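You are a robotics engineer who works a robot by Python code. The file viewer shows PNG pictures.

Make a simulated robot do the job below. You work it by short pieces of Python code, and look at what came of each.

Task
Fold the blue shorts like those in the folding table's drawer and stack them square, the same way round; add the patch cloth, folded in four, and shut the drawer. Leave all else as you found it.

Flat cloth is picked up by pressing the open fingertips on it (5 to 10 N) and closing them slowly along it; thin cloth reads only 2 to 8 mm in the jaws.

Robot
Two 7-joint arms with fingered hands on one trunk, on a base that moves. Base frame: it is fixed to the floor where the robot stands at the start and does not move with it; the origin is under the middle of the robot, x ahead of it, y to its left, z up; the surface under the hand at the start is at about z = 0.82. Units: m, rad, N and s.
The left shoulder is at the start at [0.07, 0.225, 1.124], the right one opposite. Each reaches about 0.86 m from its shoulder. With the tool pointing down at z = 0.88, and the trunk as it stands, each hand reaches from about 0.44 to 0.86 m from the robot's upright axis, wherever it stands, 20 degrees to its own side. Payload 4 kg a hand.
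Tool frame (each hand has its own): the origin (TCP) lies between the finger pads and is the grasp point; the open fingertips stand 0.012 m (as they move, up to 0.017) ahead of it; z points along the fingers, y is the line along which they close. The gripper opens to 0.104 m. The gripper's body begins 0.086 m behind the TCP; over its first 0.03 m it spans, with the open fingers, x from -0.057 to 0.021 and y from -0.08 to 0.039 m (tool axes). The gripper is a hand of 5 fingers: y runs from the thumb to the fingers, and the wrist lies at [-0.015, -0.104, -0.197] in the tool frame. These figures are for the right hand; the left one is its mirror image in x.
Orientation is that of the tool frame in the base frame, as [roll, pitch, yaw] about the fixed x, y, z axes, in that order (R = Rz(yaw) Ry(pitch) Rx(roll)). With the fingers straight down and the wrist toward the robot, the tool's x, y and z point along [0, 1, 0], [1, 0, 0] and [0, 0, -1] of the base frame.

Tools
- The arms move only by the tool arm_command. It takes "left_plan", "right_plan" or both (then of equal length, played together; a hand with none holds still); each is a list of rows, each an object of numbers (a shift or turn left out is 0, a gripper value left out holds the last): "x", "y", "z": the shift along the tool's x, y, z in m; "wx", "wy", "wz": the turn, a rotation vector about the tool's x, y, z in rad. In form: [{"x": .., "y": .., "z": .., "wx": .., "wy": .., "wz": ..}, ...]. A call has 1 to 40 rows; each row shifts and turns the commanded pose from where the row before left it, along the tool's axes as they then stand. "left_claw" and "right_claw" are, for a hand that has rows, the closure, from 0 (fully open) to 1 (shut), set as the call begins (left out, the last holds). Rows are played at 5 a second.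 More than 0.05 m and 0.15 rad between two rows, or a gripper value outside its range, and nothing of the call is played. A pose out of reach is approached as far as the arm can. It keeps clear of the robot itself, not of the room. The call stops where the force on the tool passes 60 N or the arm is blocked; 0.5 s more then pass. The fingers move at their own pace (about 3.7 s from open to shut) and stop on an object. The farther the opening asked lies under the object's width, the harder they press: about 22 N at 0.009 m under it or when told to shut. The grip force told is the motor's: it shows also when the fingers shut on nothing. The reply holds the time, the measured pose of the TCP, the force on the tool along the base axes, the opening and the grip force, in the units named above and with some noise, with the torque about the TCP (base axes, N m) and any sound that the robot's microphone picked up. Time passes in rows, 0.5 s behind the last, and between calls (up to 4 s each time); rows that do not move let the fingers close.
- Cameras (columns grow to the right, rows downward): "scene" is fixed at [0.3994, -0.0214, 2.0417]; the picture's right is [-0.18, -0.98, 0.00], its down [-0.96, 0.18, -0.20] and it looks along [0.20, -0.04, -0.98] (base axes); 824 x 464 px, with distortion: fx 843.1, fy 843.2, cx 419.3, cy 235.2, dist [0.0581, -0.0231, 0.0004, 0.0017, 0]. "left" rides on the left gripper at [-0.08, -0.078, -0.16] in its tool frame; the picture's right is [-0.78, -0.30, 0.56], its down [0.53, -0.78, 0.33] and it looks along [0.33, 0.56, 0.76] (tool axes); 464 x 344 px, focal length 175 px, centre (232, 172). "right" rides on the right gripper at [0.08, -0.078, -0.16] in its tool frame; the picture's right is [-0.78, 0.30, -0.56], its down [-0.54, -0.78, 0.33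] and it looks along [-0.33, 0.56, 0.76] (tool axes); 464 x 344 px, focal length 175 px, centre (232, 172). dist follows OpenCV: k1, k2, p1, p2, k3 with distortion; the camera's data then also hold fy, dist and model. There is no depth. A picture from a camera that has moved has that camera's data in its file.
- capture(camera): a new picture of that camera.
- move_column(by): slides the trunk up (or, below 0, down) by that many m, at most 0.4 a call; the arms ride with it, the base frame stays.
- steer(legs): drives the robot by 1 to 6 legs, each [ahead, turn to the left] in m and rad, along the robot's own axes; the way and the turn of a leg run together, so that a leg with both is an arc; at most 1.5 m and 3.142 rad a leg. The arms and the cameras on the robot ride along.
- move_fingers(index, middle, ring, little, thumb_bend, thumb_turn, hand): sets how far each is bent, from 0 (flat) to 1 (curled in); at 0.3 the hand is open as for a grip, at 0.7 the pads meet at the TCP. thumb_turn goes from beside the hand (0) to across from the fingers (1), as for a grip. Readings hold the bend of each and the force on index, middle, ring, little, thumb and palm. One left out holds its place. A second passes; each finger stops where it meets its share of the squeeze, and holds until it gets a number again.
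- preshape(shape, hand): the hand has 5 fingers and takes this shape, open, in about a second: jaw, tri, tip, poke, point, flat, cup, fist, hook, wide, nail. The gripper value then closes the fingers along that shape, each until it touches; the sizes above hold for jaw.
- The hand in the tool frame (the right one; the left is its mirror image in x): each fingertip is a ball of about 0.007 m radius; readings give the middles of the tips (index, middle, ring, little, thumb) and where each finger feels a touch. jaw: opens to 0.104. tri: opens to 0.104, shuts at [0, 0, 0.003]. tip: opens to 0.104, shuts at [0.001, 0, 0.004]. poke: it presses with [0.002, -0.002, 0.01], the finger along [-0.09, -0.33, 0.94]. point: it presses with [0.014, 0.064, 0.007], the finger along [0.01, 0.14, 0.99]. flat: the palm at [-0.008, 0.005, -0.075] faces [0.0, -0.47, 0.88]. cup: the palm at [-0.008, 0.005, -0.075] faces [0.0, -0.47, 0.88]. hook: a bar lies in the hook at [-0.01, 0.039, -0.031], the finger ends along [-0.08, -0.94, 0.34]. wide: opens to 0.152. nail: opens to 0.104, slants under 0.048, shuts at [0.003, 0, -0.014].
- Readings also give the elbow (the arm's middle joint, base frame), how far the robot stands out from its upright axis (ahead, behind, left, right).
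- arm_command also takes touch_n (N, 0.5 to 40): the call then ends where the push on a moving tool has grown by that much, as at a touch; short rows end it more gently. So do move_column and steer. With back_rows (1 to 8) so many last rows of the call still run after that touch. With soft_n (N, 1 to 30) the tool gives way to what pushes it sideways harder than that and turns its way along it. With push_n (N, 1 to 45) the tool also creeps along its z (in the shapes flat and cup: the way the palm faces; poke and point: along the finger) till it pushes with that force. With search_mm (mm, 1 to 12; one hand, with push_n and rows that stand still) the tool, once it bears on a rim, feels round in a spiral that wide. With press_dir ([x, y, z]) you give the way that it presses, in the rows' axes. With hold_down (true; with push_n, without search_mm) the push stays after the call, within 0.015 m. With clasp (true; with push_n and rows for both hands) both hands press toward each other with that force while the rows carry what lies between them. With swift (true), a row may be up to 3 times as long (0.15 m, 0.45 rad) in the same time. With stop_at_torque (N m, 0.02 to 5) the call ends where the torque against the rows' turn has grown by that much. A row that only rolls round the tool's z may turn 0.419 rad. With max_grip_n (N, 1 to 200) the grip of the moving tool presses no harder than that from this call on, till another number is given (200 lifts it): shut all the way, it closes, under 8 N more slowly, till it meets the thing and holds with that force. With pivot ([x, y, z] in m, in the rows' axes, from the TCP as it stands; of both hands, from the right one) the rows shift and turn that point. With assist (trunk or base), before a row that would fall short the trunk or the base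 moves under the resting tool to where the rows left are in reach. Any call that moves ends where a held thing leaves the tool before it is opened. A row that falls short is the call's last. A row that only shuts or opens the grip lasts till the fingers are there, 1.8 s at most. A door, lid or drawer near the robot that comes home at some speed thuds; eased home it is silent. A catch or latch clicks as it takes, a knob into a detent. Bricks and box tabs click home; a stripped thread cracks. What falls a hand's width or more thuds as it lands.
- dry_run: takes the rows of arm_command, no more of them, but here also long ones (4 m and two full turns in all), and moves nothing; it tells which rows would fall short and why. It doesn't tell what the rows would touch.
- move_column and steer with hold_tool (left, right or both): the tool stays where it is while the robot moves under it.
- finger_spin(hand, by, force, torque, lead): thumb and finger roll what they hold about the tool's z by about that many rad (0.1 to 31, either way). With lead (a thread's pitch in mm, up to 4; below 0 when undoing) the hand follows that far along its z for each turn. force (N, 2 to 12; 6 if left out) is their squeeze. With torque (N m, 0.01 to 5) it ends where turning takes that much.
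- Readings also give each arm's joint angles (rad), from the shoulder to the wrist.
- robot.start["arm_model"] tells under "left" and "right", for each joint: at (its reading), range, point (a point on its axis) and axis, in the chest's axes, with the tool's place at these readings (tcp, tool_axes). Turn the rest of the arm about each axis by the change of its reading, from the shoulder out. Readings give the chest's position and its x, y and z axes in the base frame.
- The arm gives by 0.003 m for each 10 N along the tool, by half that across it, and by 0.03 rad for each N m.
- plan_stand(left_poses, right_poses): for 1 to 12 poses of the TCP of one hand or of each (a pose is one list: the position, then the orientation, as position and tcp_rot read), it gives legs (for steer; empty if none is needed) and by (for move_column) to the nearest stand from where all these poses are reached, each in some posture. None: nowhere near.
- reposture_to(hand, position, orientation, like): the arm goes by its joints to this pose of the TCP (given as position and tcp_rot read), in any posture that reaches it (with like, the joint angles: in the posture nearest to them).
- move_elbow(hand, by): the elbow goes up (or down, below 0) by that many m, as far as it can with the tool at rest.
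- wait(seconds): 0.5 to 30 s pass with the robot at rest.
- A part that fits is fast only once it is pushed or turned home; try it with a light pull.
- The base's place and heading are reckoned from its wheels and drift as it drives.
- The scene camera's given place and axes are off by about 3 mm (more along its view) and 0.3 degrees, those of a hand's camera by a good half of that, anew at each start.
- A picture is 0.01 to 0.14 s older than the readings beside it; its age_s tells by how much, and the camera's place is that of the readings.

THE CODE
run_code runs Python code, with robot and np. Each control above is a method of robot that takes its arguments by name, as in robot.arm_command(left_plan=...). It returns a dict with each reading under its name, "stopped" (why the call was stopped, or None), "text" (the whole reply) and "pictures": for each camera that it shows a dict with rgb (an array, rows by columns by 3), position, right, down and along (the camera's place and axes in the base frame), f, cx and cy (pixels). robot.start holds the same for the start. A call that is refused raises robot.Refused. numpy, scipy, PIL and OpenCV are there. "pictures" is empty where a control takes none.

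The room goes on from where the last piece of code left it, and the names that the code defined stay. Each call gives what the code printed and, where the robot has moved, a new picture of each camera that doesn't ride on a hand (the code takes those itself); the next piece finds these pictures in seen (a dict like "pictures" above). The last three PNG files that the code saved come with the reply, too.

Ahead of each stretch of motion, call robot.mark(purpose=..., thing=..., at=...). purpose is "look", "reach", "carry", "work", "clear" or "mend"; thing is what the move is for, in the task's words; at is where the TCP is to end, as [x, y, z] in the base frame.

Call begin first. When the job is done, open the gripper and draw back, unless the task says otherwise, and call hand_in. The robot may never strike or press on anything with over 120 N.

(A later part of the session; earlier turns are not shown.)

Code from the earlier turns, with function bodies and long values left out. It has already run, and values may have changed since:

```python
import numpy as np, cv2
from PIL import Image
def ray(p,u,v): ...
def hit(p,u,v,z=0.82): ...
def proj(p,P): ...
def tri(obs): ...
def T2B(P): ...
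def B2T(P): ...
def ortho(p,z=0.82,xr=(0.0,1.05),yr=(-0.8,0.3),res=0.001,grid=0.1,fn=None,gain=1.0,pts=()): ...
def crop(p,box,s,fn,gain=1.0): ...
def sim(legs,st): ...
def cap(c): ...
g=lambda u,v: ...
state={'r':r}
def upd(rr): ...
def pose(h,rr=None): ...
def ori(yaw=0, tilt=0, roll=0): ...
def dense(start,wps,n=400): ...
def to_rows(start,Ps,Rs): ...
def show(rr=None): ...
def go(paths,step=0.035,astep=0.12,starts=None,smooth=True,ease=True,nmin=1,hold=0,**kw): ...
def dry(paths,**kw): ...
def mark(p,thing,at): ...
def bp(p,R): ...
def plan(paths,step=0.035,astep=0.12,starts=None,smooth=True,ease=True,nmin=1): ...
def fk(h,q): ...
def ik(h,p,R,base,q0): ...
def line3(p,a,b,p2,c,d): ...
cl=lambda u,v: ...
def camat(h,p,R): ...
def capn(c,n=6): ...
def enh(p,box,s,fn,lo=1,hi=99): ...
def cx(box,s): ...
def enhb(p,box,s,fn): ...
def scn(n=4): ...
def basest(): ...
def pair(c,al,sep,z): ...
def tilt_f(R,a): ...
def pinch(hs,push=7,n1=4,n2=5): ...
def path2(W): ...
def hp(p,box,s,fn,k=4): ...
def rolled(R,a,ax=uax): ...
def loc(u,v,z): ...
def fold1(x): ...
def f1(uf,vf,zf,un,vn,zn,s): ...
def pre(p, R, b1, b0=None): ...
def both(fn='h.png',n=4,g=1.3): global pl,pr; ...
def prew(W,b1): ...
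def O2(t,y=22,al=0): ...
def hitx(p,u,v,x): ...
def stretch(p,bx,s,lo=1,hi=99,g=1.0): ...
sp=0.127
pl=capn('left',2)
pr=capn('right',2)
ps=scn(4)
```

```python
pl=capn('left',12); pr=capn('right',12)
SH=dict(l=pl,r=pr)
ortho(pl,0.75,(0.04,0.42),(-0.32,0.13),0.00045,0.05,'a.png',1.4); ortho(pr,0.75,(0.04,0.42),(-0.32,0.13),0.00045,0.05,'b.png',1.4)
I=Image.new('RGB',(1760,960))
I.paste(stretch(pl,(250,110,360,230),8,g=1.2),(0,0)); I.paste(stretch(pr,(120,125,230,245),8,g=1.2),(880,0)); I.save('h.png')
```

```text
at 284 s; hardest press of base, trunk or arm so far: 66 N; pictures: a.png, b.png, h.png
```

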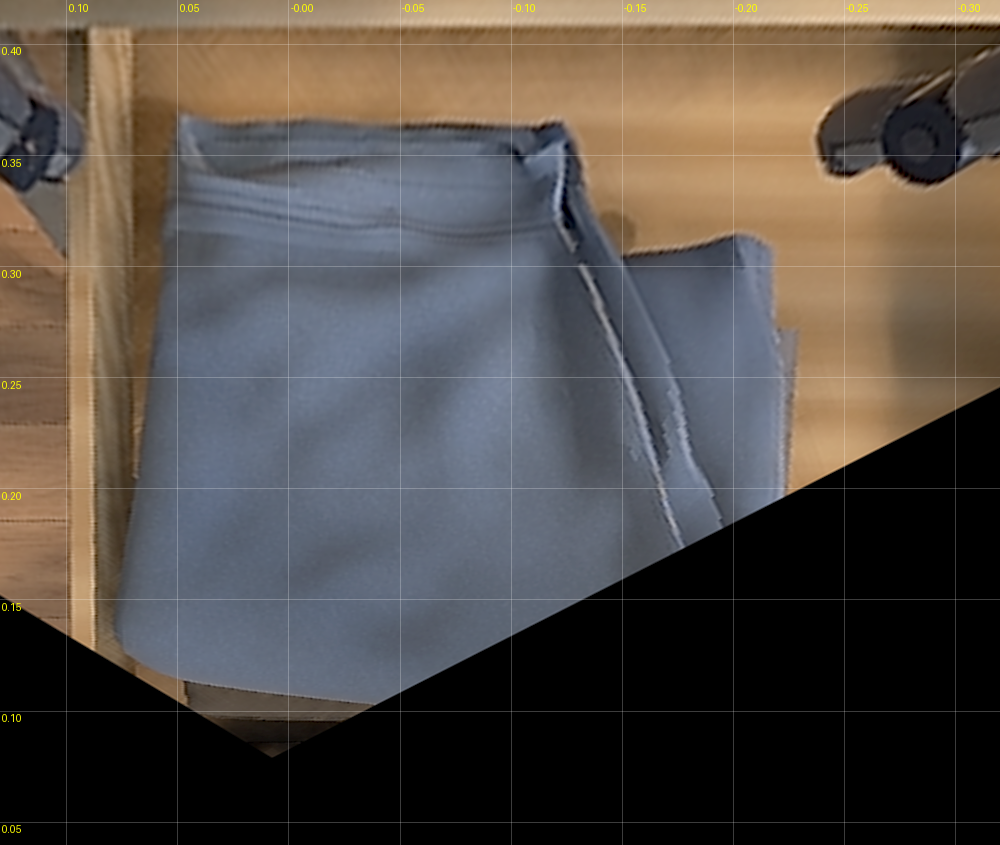

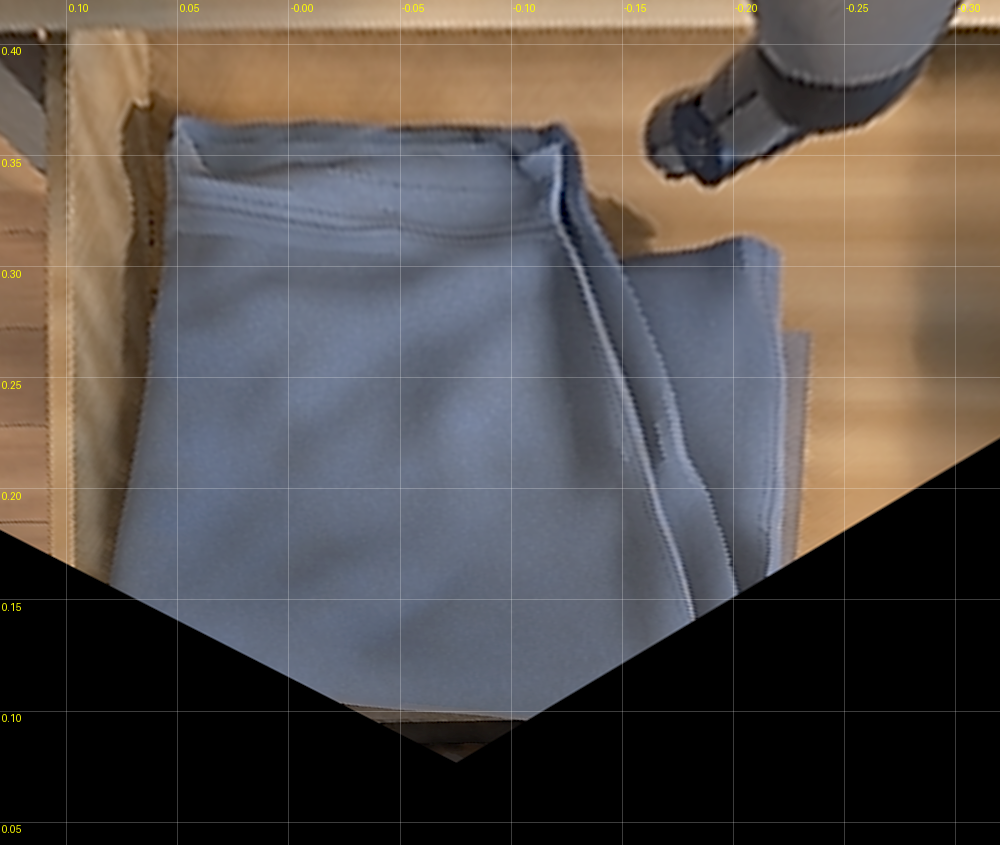

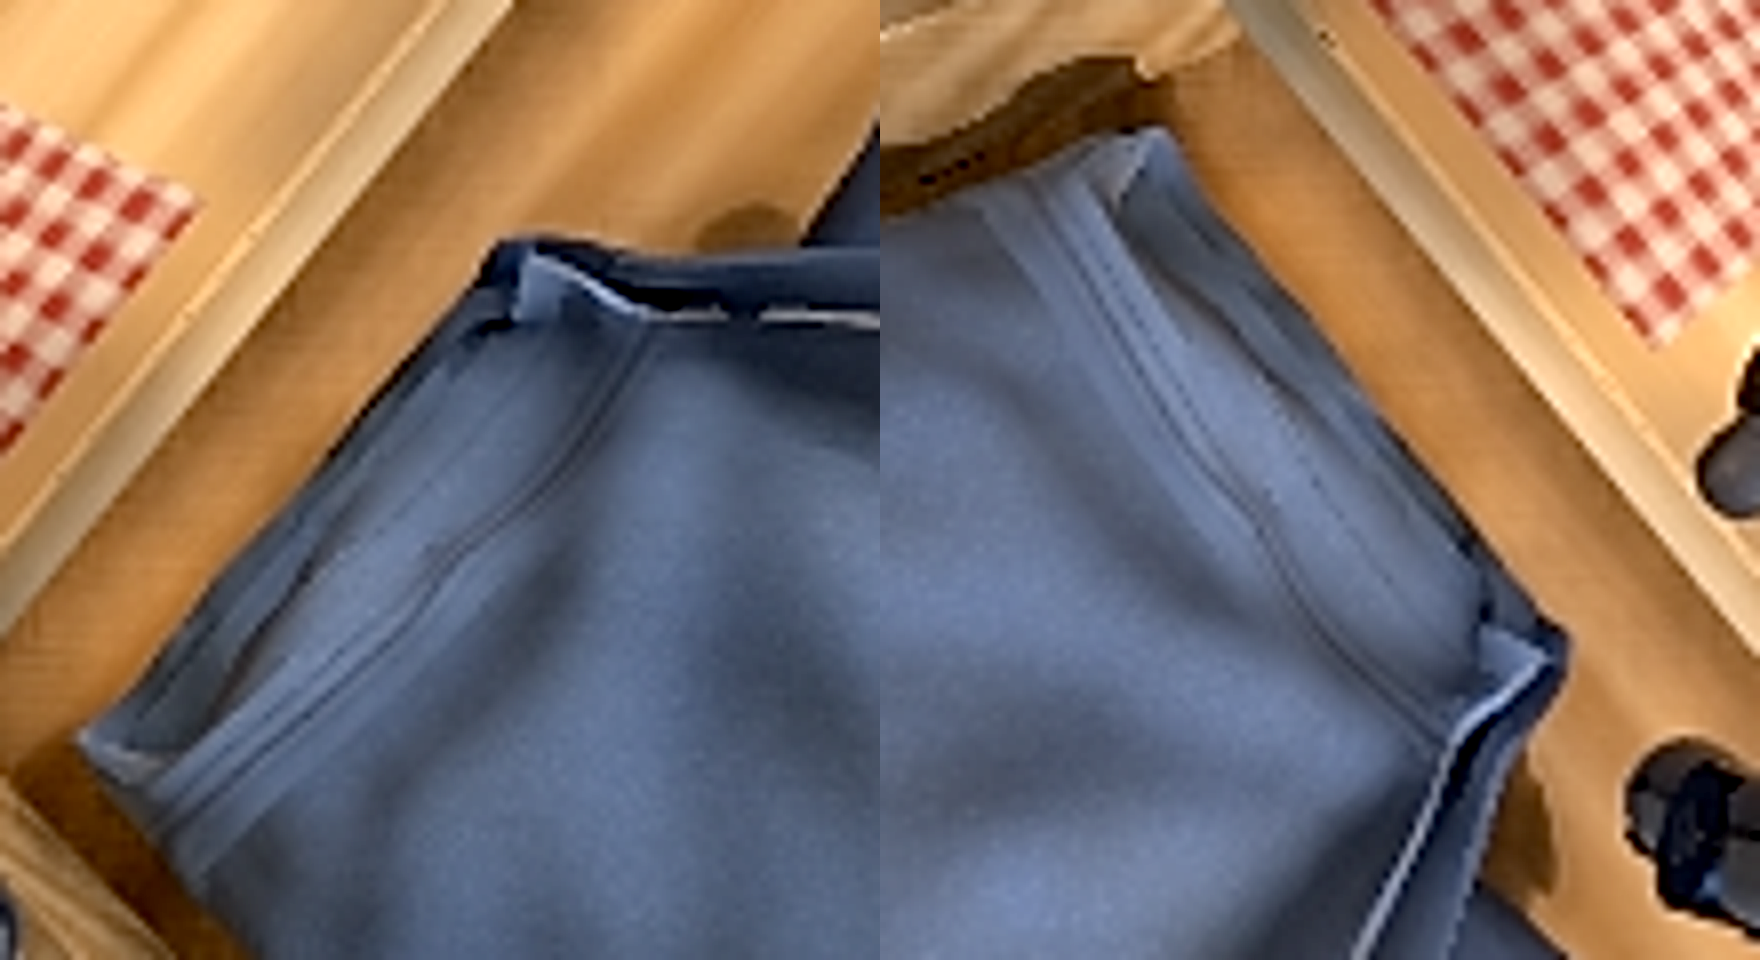

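```python
from scipy.ndimage import gaussian_filter as gf, uniform_filter as uf
def sweep(pa,pb,xr,yr,zs,res=0.002,s1=1.0,s2=10,win=21):
    sc=[]
    for z in zs:
        A_=np.log(ortho(pa,z,xr,yr,res,0).astype(float).mean(2)+5); B_=np.log(ortho(pb,z,xr,yr,res,0).astype(float).mean(2)+5)
        A_=gf(A_,s1)-gf(A_,s2); B_=gf(B_,s1)-gf(B_,s2)
        sc.append(uf(A_*B_,win)/np.sqrt(uf(A_*A_,win)*uf(B_*B_,win)+1e-12))
    sc=np.array(sc); return np.array(zs)[sc.argmax(0)],sc.max(0)
zs=np.arange(0.70,0.80,0.002)
H,Q=sweep(pl,pr,(0.10,0.38),(-0.24,0.08),zs)
xs=np.arange(0.38,0.10,-0.002); ys=np.arange(0.08,-0.24,-0.002)
print('      ',' '.join(f'{y:6.2f}' for y in ys[10::10]))
for i in range(10,len(xs),10): print(f'{xs[i]:.2f}  ',' '.join((f'{H[i,j]:6.3f}' if Q[i,j]>0.8 else '     .') for j in range(10,len(ys),10)))
A=cx((250,110),8); B=cx((120,125),8)
for n,a,b in [('wb left',(80,738),(1155-880,128)),('top corner',(528,252),(1555-880,655)),('seam end',(645,318),(1455-880,735)),('low corner',(500,242),(1562-880,625)),('seam mid',(435,560),(1262-880,520))]:
    X,res=tri([(pl,*A(*a)),(pr,*B(*b))]); print(n,B2T(X).round(4),res)
```

```text
0.06   0.04   0.02  -0.00  -0.02  -0.04  -0.06  -0.08  -0.10  -0.12  -0.14  -0.16  -0.18  -0.20  -0.22
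0.36    0.756  0.756  0.754  0.752  0.800  0.800  0.800  0.800  0.800  0.752  0.750      .      .      .      .
0.34    0.758  0.760  0.756  0.762  0.738  0.752  0.752  0.736  0.752  0.754  0.752      .      .  0.700      .
0.32    0.752  0.762  0.764  0.770  0.762  0.752  0.752  0.748  0.752  0.754  0.754      .  0.728  0.702  0.754
0.30    0.752  0.760  0.752  0.750  0.762  0.752  0.752  0.750  0.750  0.756  0.758      .  0.734  0.732  0.734
0.28    0.758  0.768  0.748  0.754  0.752  0.752  0.752  0.752  0.750  0.758  0.762  0.762  0.754  0.742  0.736
0.26    0.762  0.762  0.754  0.756  0.754  0.756  0.754  0.752  0.750  0.760  0.764  0.764  0.760  0.748      .
0.24    0.754  0.762  0.760  0.756  0.754  0.754  0.758  0.756  0.748  0.752  0.764  0.764  0.760      .  0.718
0.22    0.754  0.764  0.758  0.752  0.754  0.754  0.758  0.758  0.746  0.750  0.764  0.764      .      .      .
0.20    0.760  0.744  0.752  0.752  0.750  0.750  0.754  0.752  0.738      .      .      .      .      .      .
0.18        .      .      .  0.734  0.752  0.740  0.740      .      .  0.756      .      .      .      .      .
0.16        .      .      .      .      .  0.706      .      .      .      .      .      .      .      .      .
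0.14        .      .      .      .      .      .      .      .      .      .      .      .      .      .  0.800
0.12        .      .      .      .      .      .      .      .      .      .      .      .  0.800  0.800  0.800
wb left [0.3587 0.0461 0.7634] [0.0005 0.0005]
top corner [ 0.3564 -0.1223  0.7514] [0.0004 0.0004]
seam end [ 0.3213 -0.1191  0.7515] [0.0002 0.0002]
low corner [ 0.3543 -0.1154  0.7685] [0.0002 0.0002]
seam mid [ 0.3287 -0.0466  0.7333] [0.0015 0.0015]
at 284 s; hardest press of base, trunk or arm so far: 66 N; pictures: none, as the robot has not moved
```

```python
ps=scn(6)
ortho(ps,0.821,(0.34,0.72),(-0.15,0.22),0.0004,0.05,'o.png',1.3)
ortho(pr,0.821,(0.34,0.72),(-0.15,0.22),0.0004,0.05,'b.png',1.3)
bs=basest()
for leg in ([0.195,np.radians(-7)],):
    e=sim([leg],[bs[0],bs[1],np.radians(bs[2])]); b1=(e[0],e[1],np.degrees(e[2])); print(b1)
    for cz in (1.238,1.16):
        print('chest',cz)
        for n,h,p,R in [('pickL','left',(0.41,0.15,0.833),ori(-22,0)),('pickR','right',(0.41,-0.065,0.833),ori(22,0)),
                        ('dragL','left',(0.314,0.12,0.86),ori(-22,0)),('dragR','right',(0.314,-0.095,0.86),ori(22,0)),
                        ('endL','left',(0.53,0.12,0.84),ori(-22,-8)),('endR','right',(0.53,-0.095,0.84),ori(22,-8)),
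                        ('p2L','left',(0.435,-0.095,0.834),ori(10,0)),('p2R','right',(0.54,-0.095,0.834),ori(80,0))]:
            q,e1,e2,pts=ik(h,p,R,(*b1,cz),np.array(state['r'][h+'_joint angles'])); print(n,q.round(2),round(e1,3),round(e2,3),'elb',pts[3].round(2))
```

```text
(np.float64(-0.12831795102367094), np.float64(-0.15890127086362665), np.float64(5.29512937803829))
chest 1.238
pickL [ 1.05  0.99 -1.5   1.63  1.03 -0.61  0.36] 0.0 0.0 elb [0.07 0.35 1.14]
pickR [ 0.99  0.26 -1.47  1.54  0.44 -1.17  1.12] 0.0 0.0 elb [ 0.24 -0.42  1.06]
dragL [ 0.96  1.18 -1.47  2.05  0.73 -0.72  0.68] 0.0 0.001 elb [0.01 0.38 1.16]
dragR [ 0.94  0.39 -1.51  1.96  0.35 -1.41  1.28] 0.0 0.0 elb [ 0.22 -0.46  1.05]
endL [ 1.16  0.54 -1.39  0.98  1.31 -0.84 -0.04] 0.0 0.001 elb [0.18 0.25 1.12]
endR [ 1.12  0.11 -1.34  0.95  0.82 -1.01  0.62] 0.0 0.001 elb [ 0.26 -0.37  1.1 ]
p2L [ 1.    0.3  -1.45  1.53  0.39 -1.35  1.41] 0.0 0.001 elb [0.18 0.17 1.07]
p2R [ 1.1  -0.04 -0.84  0.42  1.31 -1.06 -1.15] 0.0 0.005 elb [ 0.26 -0.32  1.1 ]
chest 1.16
pickL [ 1.17  1.06 -1.45  1.76  1.13 -0.76  0.34] 0.0 0.0 elb [0.06 0.36 1.09]
pickR [ 1.11  0.28 -1.41  1.67  0.57 -1.32  1.11] 0.0 0.0 elb [ 0.26 -0.42  1.02]
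dragL [ 1.14  1.25 -1.45  2.17  0.94 -0.85  0.62] 0.0 0.001 elb [0.   0.39 1.11]
dragR [ 1.08  0.38 -1.43  2.07  0.52 -1.56  1.28] 0.0 0.0 elb [ 0.25 -0.45  1.01]
endL [ 1.27  0.61 -1.38  1.12  1.33 -0.98  0.03] 0.0 0.001 elb [0.17 0.27 1.08]
endR [ 1.22  0.16 -1.3   1.09  0.87 -1.17  0.64] 0.0 0.001 elb [ 0.27 -0.38  1.05]
p2L [ 1.14  0.33 -1.43  1.66  0.53 -1.48  1.4 ] 0.0 0.001 elb [0.2  0.19 1.03]
p2R [ 1.15  0.07 -0.92  0.71  1.33 -1.18 -0.92] 0.0 0.003 elb [ 0.27 -0.36  1.03]
at 284 s; hardest press of base, trunk or arm so far: 66 N; pictures: o.png, b.png
```

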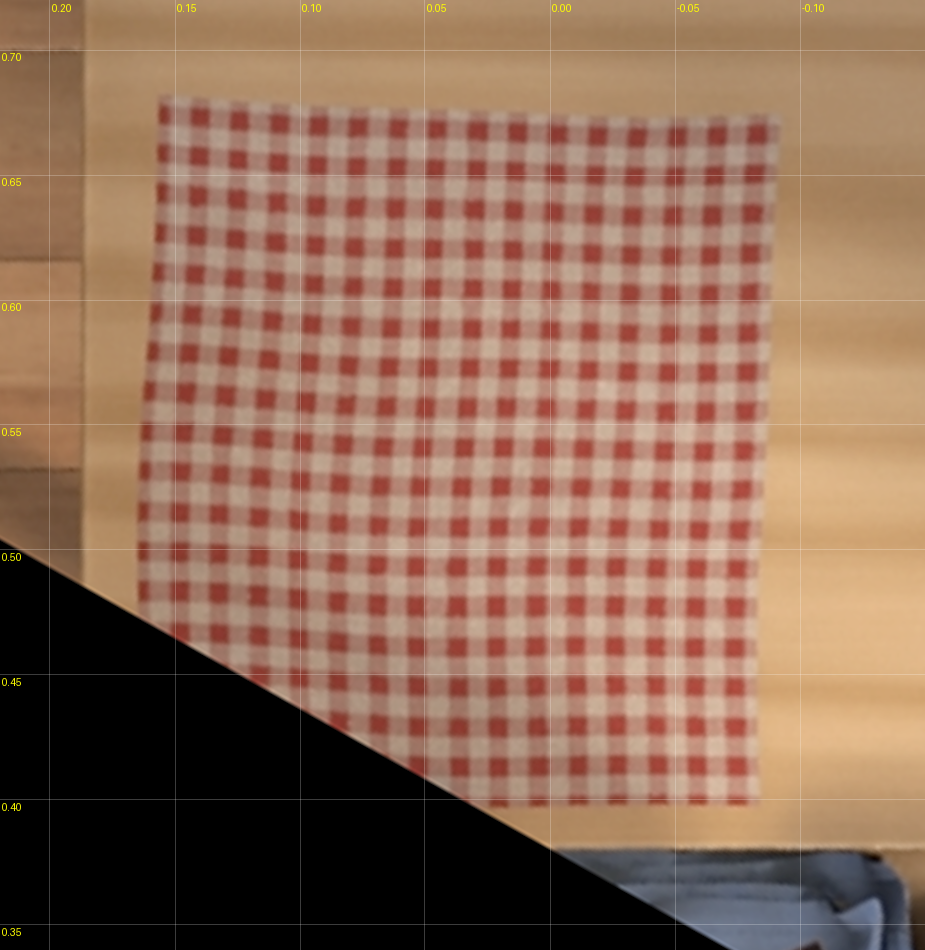

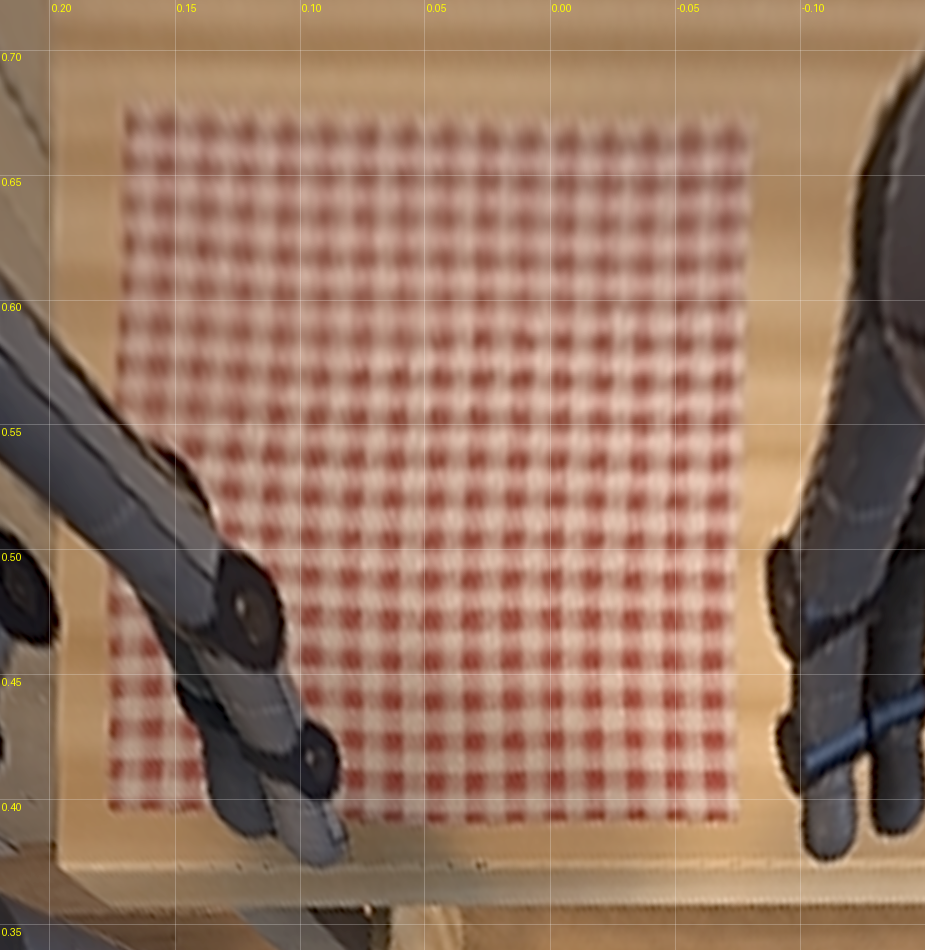

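```python
mark('reach','patch cloth',(0.49,-0.07,0.93))
upd(robot.steer(legs=[[0.195,float(np.radians(-7))]])); show()
pl=capn('left',8); pr=capn('right',8)
ortho(pr,0.821,(0.34,0.72),(-0.15,0.22),0.0004,0.05,'b.png',1.3); ortho(pl,0.821,(0.34,0.72),(-0.15,0.22),0.0004,0.05,'a.png',1.3)
```

```text
t 286.4 stopped: None
left [ 0.504  -0.0035  0.9285] y [ 0.87 -0.49  0.06] z [ 0.05 -0.03 -1.  ] F [-0.3  1.9 -0.8] w 0.0304 grip 0.1 ff [0.0, 0.0, 0.1, 0.0, 0.0, 0.0] q [ 1.24  0.61 -1.44  1.48  1.08 -0.82  0.37] elb [0.18 0.27 1.15]
right [ 0.4854 -0.1585  0.9294] y [0.96 0.26 0.05] z [ 0.05  0.01 -1.  ] F [0.1 2.1 0.1] w 0.0308 grip 0.0 ff [0.0, 0.0, 0.0, 0.0, 0.0, 0.0] q [ 1.14  0.48 -1.35  1.66  0.61 -1.23  1.04] elb [ 0.25 -0.49  1.12]
base [-0.126 -0.163] 5.2 chest z 1.2378
hardest press of base, trunk or arm so far : 66 N
stops so far : 1
at 286 s; hardest press of base, trunk or arm so far: 66 N; pictures: scene, b.png, a.png
```

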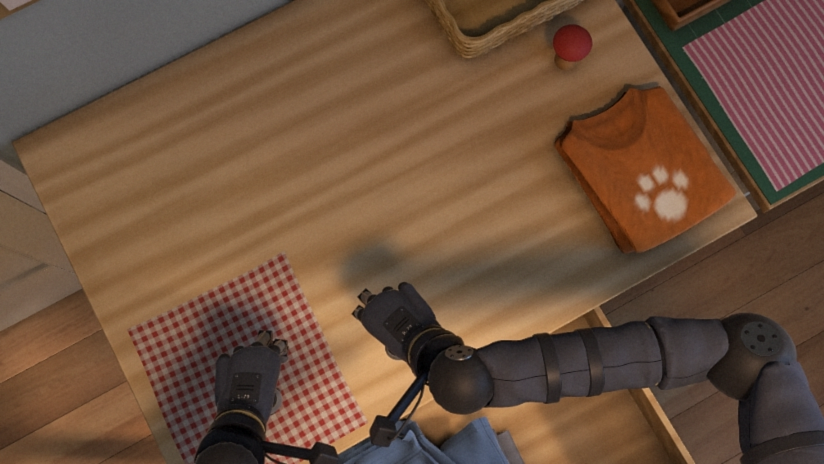

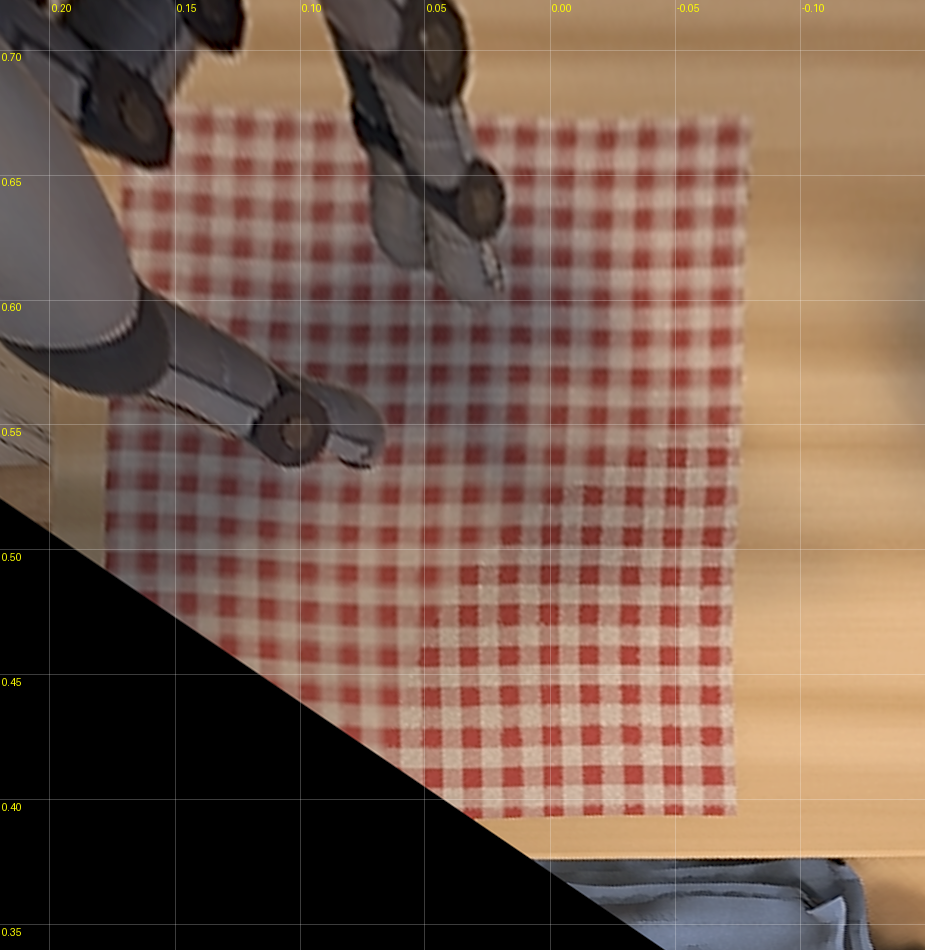

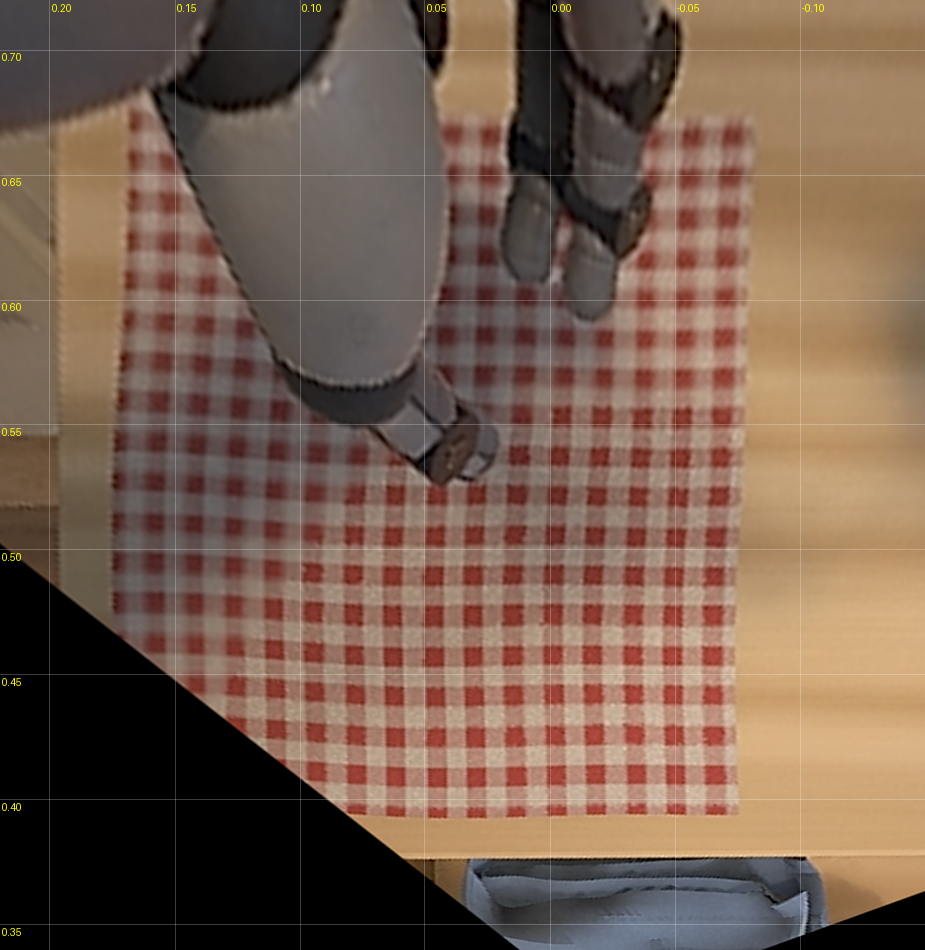

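```python
mark('reach','patch cloth',(0.418,0.05,0.835))
P={'left':[((0.445,0.115,0.905),ori(-23,1)),((0.421,0.155,0.862),ori(-22,0)),((0.420,0.157,0.837),ori(-22,0))],
   'right':[((0.435,-0.085,0.905),ori(20,1)),((0.417,-0.058,0.862),ori(22,0)),((0.416,-0.057,0.837),ori(22,0))]}
pln=plan(P,step=0.025); t=robot.dry_run(**pln)['text']; print(len(pln['left_plan']),t.split('left fingertips')[0])
if t.startswith('every'): go(P,step=0.025,left_claw=0.74,right_claw=0.74)
both('h.png',3)
```

```text
11 every row is in reach

t 289.0 stopped: None
left [0.419  0.1568 0.8374] y [ 0.93 -0.38  0.  ] z [ 0.  0. -1.] F [-0.1 -0.7 -1.4] w 0.028 grip 0.1 ff [0.0, 0.0, 0.1, 0.1, 0.0, 0.1] q [ 1.04  0.99 -1.47  1.62  1.06 -0.61  0.31] elb [0.07 0.35 1.14]
right [ 0.4156 -0.0566  0.8375] y [0.93 0.37 0.  ] z [ 0.  0. -1.] F [ 0.7 -0.  -0.2] w 0.0272 grip 0.1 ff [0.0, 0.1, 0.0, 0.1, 0.0, 0.0] q [ 1.    0.23 -1.46  1.52  0.45 -1.18  1.12] elb [ 0.24 -0.41  1.06]
base [-0.126 -0.163] 5.2 chest z 1.2376
left joints allow a turn about the tool's z of : [2.618, -3.142]
right joints allow a turn about the tool's z of : [1.396, -2.094]
hardest press of base, trunk or arm so far : 66 N
stops so far : 1
at 289 s; hardest press of base, trunk or arm so far: 66 N; pictures: scene, h.png
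```

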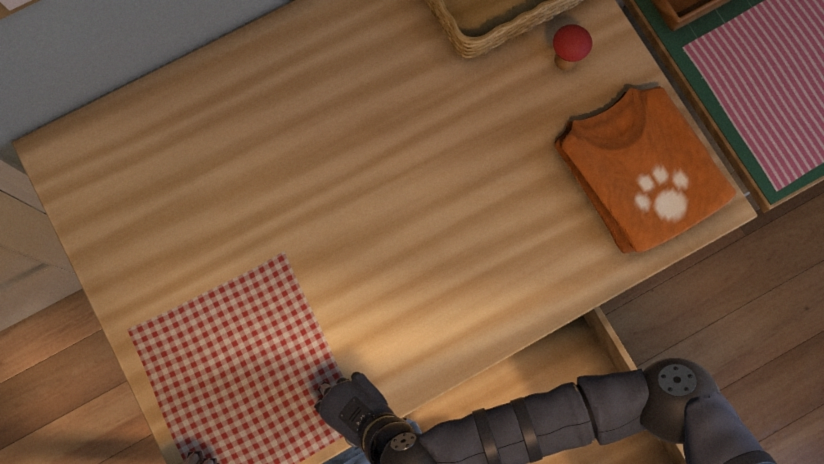

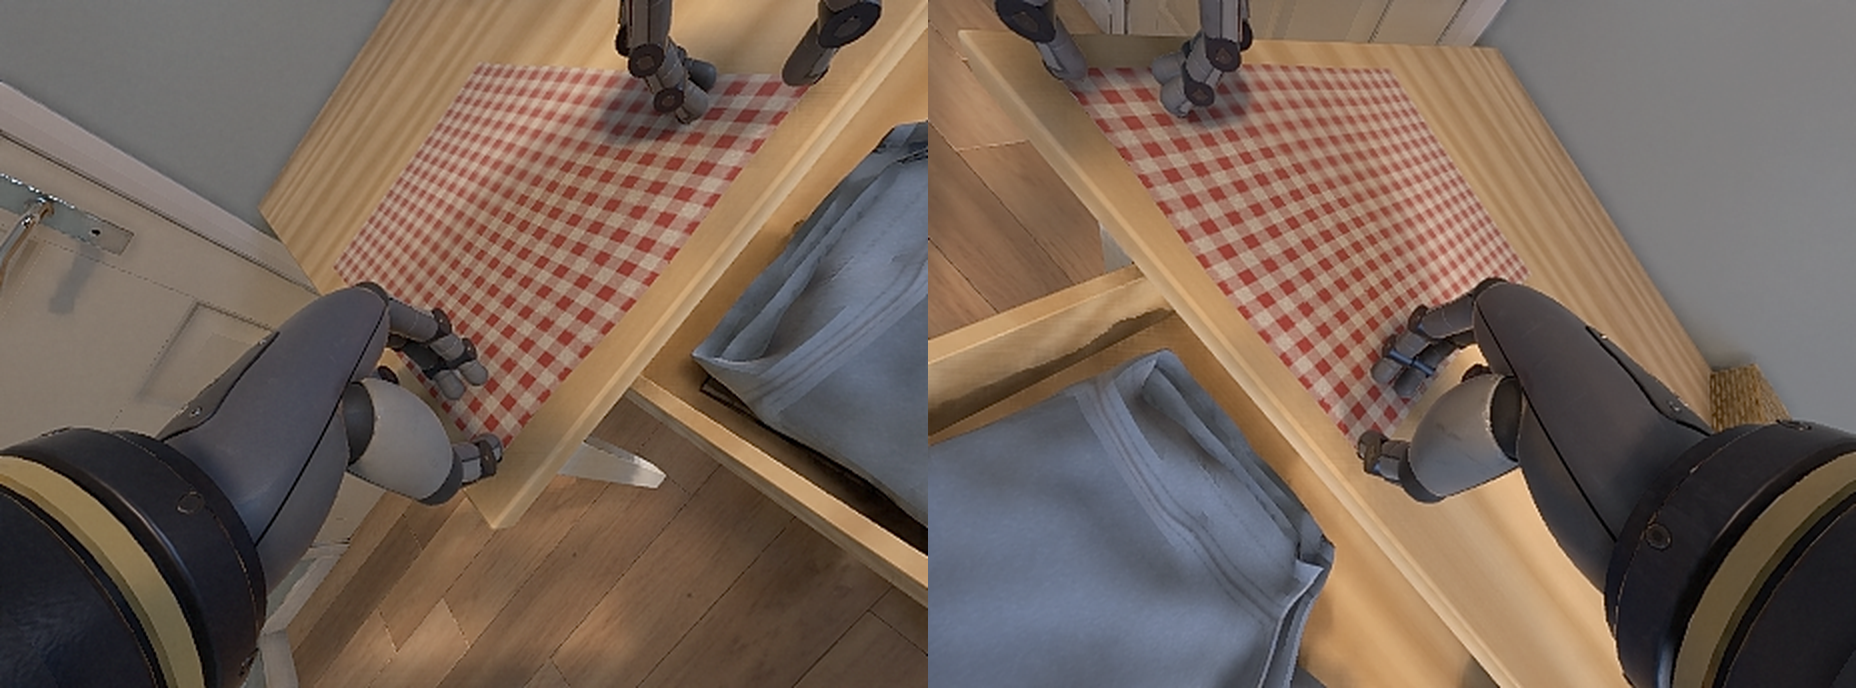

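```python
pinch(['left','right'],push=7,n1=5,n2=5)
both('h.png',3)
```

```text
down [('left', array([0.4195, 0.1565, 0.8329]), [-1.3, 1.0, 8.9]), ('right', array([ 0.4151, -0.0571,  0.8325]), [0.3, 0.5, 7.3])]
t 293.4 stopped: None
left [0.4189 0.1549 0.8308] y [ 0.93 -0.38  0.01] z [ 0.01 -0.   -1.  ] F [-0.9 -0.3  6.2] w 0.0 grip 21.7 ff [0.0, 0.0, 0.1, 0.0, 0.0, 0.0] q [ 1.02  0.98 -1.46  1.6   1.05 -0.59  0.31] elb [0.07 0.35 1.14]
right [ 0.4143 -0.0556  0.8325] y [0.93 0.37 0.01] z [ 0.  0. -1.] F [-1.7  1.8  7.1] w 0.0 grip 21.2 ff [0.1, 0.1, 0.0, 0.1, 0.0, 0.0] q [ 0.99  0.23 -1.46  1.51  0.43 -1.17  1.12] elb [ 0.24 -0.41  1.06]
base [-0.126 -0.163] 5.2 chest z 1.2376
left_mean force : [-0.88, -0.67, 6.43]
right_mean force : [-2.09, 1.07, 6.76]
left joints allow a turn about the tool's z of : [0.175, -3.316]
right joints allow a turn about the tool's z of : [1.396, -2.094]
hardest press of base, trunk or arm so far : 66 N
stops so far : 1
left [[-0.0093, -0.0023, 0.0013], [0.0094, -0.0062, -0.0012], [0.0251, -0.0042, -0.0656], [0.0364, -0.0062, -0.0703], [-0.0001, 0.007, -0.0014]]
right [[0.0075, -0.0019, 0.0031], [-0.0085, 0.0035, 0.004], [-0.0252, -0.006, -0.0646], [-0.0368, -0.0061, -0.0699], [-0.0003, -0.0048, 0.0034]]
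at 293 s; hardest press of base, trunk or arm so far: 66 N; pictures: scene, h.png
```

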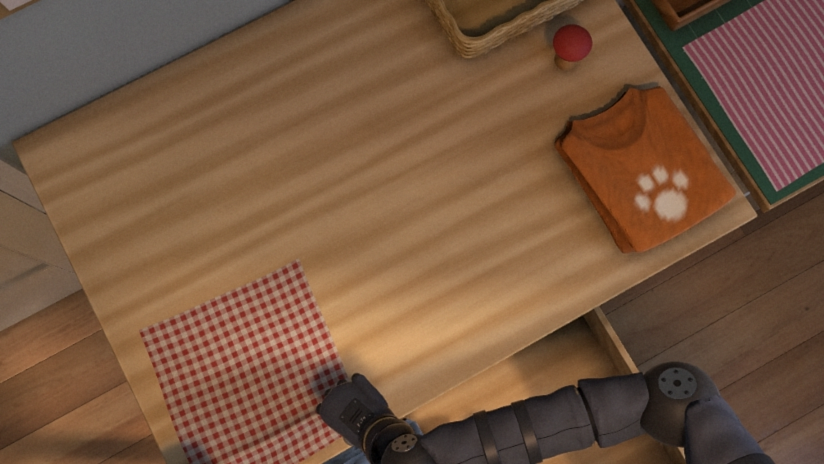

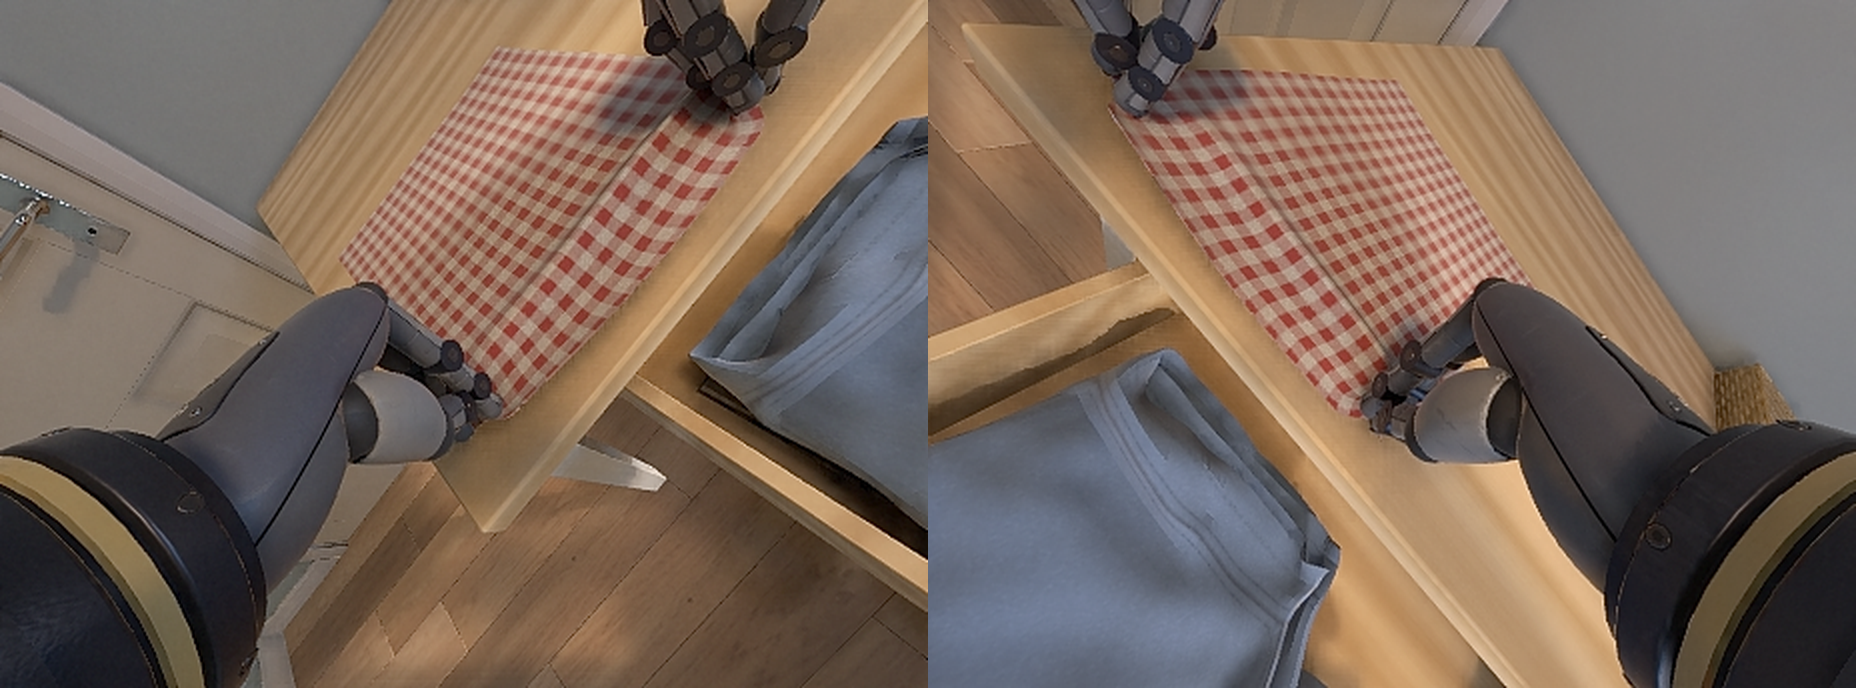

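```python
a,Ra=pose('left'); b,Rb=pose('right'); sp=np.linalg.norm((a-b)[:2]); c=(a+b)[:2]/2; print(sp,c)
mark('work','patch cloth',(0.315,0.04,0.868))
go(path2([((0.408,c[1]-0.001),-1,0.852,sp-0.002,*O2(0)),((0.36,c[1]-0.005),-0.5,0.862,sp-0.003,*O2(0)),((0.315,c[1]-0.009),0,0.868,sp-0.003,*O2(0))]),step=0.018)
both('h.png',3)
ps=scn(4); ortho(ps,0.821,(0.30,0.72),(-0.15,0.22),0.0005,0.05,'o.png',1.3)
```

```text
0.21049287398864602 [0.416634   0.04966816]
t 295.5 stopped: None
left [0.3154 0.1457 0.864 ] y [ 0.93 -0.38 -0.01] z [-0.01  0.   -1.  ] F [ 2.2  1.4 -1.2] w 0.0 grip 3.3 ff [0.0, 0.0, 0.0, 0.0, 0.1, 0.1] q [ 0.93  1.24 -1.42  2.04  0.82 -0.68  0.58] elb [-0.    0.39  1.16]
right [ 0.3156 -0.0648  0.8635] y [ 0.93  0.38 -0.01] z [-0.   -0.01 -1.  ] F [ 2.3  2.5 -0.2] w 0.0 grip 3.0 ff [0.0, 0.0, 0.0, 0.0, 0.0, 0.1] q [ 0.94  0.29 -1.5   1.89  0.35 -1.45  1.27] elb [ 0.23 -0.43  1.05]
base [-0.126 -0.163] 5.2 chest z 1.2377
left joints allow a turn about the tool's z of : [3.316, -2.443]
right joints allow a turn about the tool's z of : [1.92, -3.84]
hardest press of base, trunk or arm so far : 66 N
stops so far : 1
at 295 s; hardest press of base, trunk or arm so far: 66 N; pictures: scene, h.png, o.png
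```

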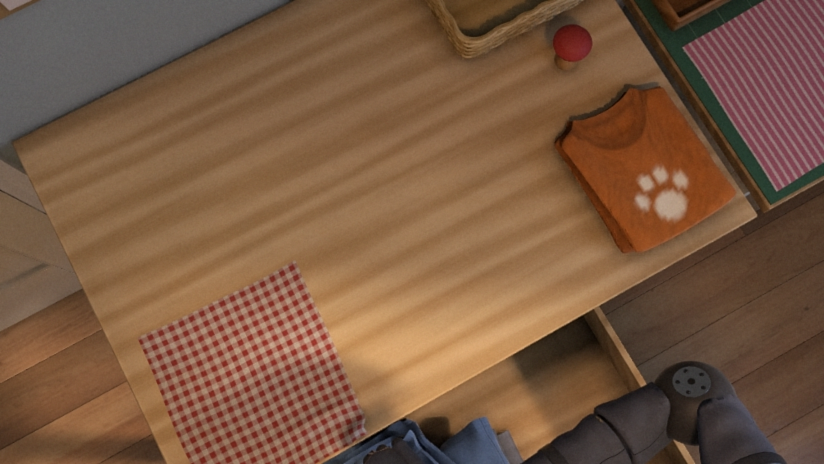

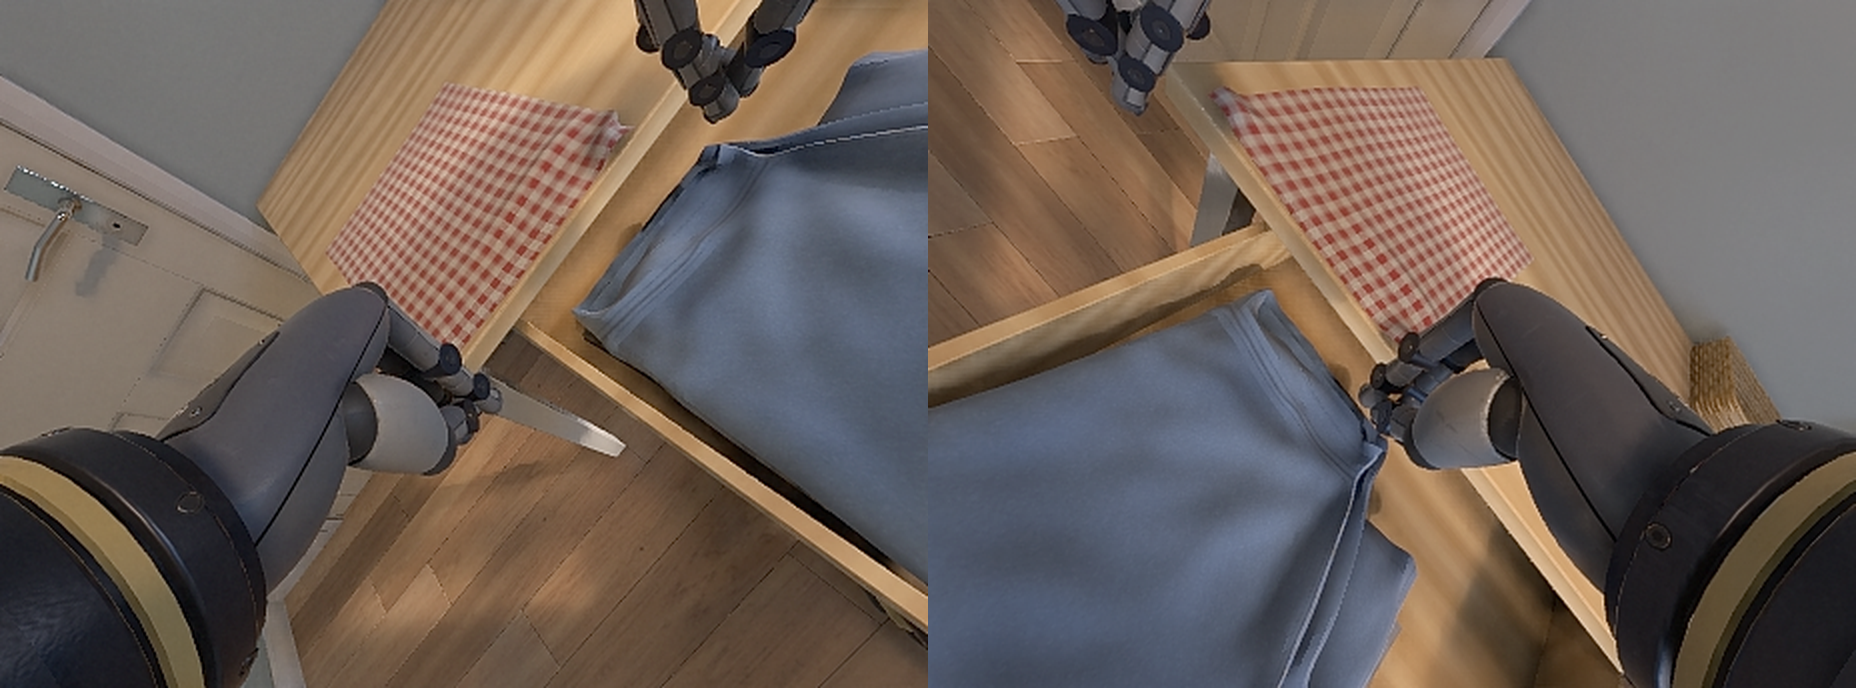

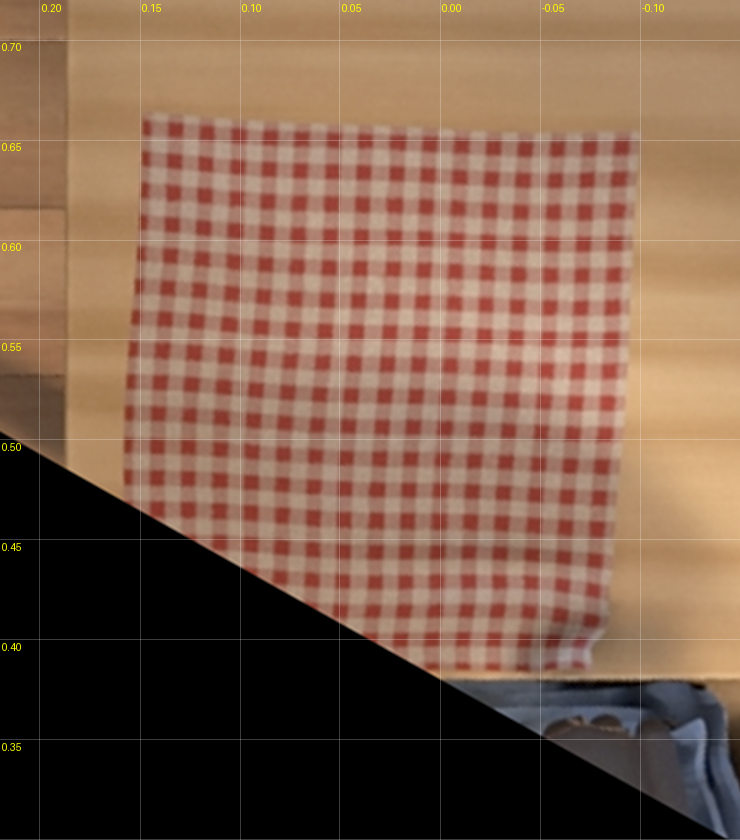

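```python
print(state['r']['left_fingertips'],state['r']['right_fingertips'])
pl=capn('left',10); pr=capn('right',10)
ortho(pr,0.821,(0.34,0.50),(-0.12,0.22),0.0003,0.02,'b.png',1.3); ortho(pl,0.821,(0.34,0.50),(-0.12,0.22),0.0003,0.02,'a.png',1.3)
I=Image.new('RGB',(1600,800))
I.paste(stretch(pl,(280,40,330,90),16,g=1.1),(0,0)); I.paste(stretch(pr,(128,28,178,78),16,g=1.1),(800,0)); I.save('h.png')
```

```text
[[-0.0106, 0.0004, 0.0036], [0.0104, -0.0083, -0.0023], [0.0248, -0.007, -0.0603], [0.0359, -0.0071, -0.0647], [0.0, 0.0032, -0.0024]] [[0.0097, 0.0034, 0.0037], [-0.0106, 0.0033, 0.0039], [-0.0256, -0.0051, -0.0625], [-0.0364, -0.0065, -0.0673], [0.0, -0.0023, 0.0009]]
at 295 s; hardest press of base, trunk or arm so far: 66 N; pictures: b.png, a.png, h.png
```

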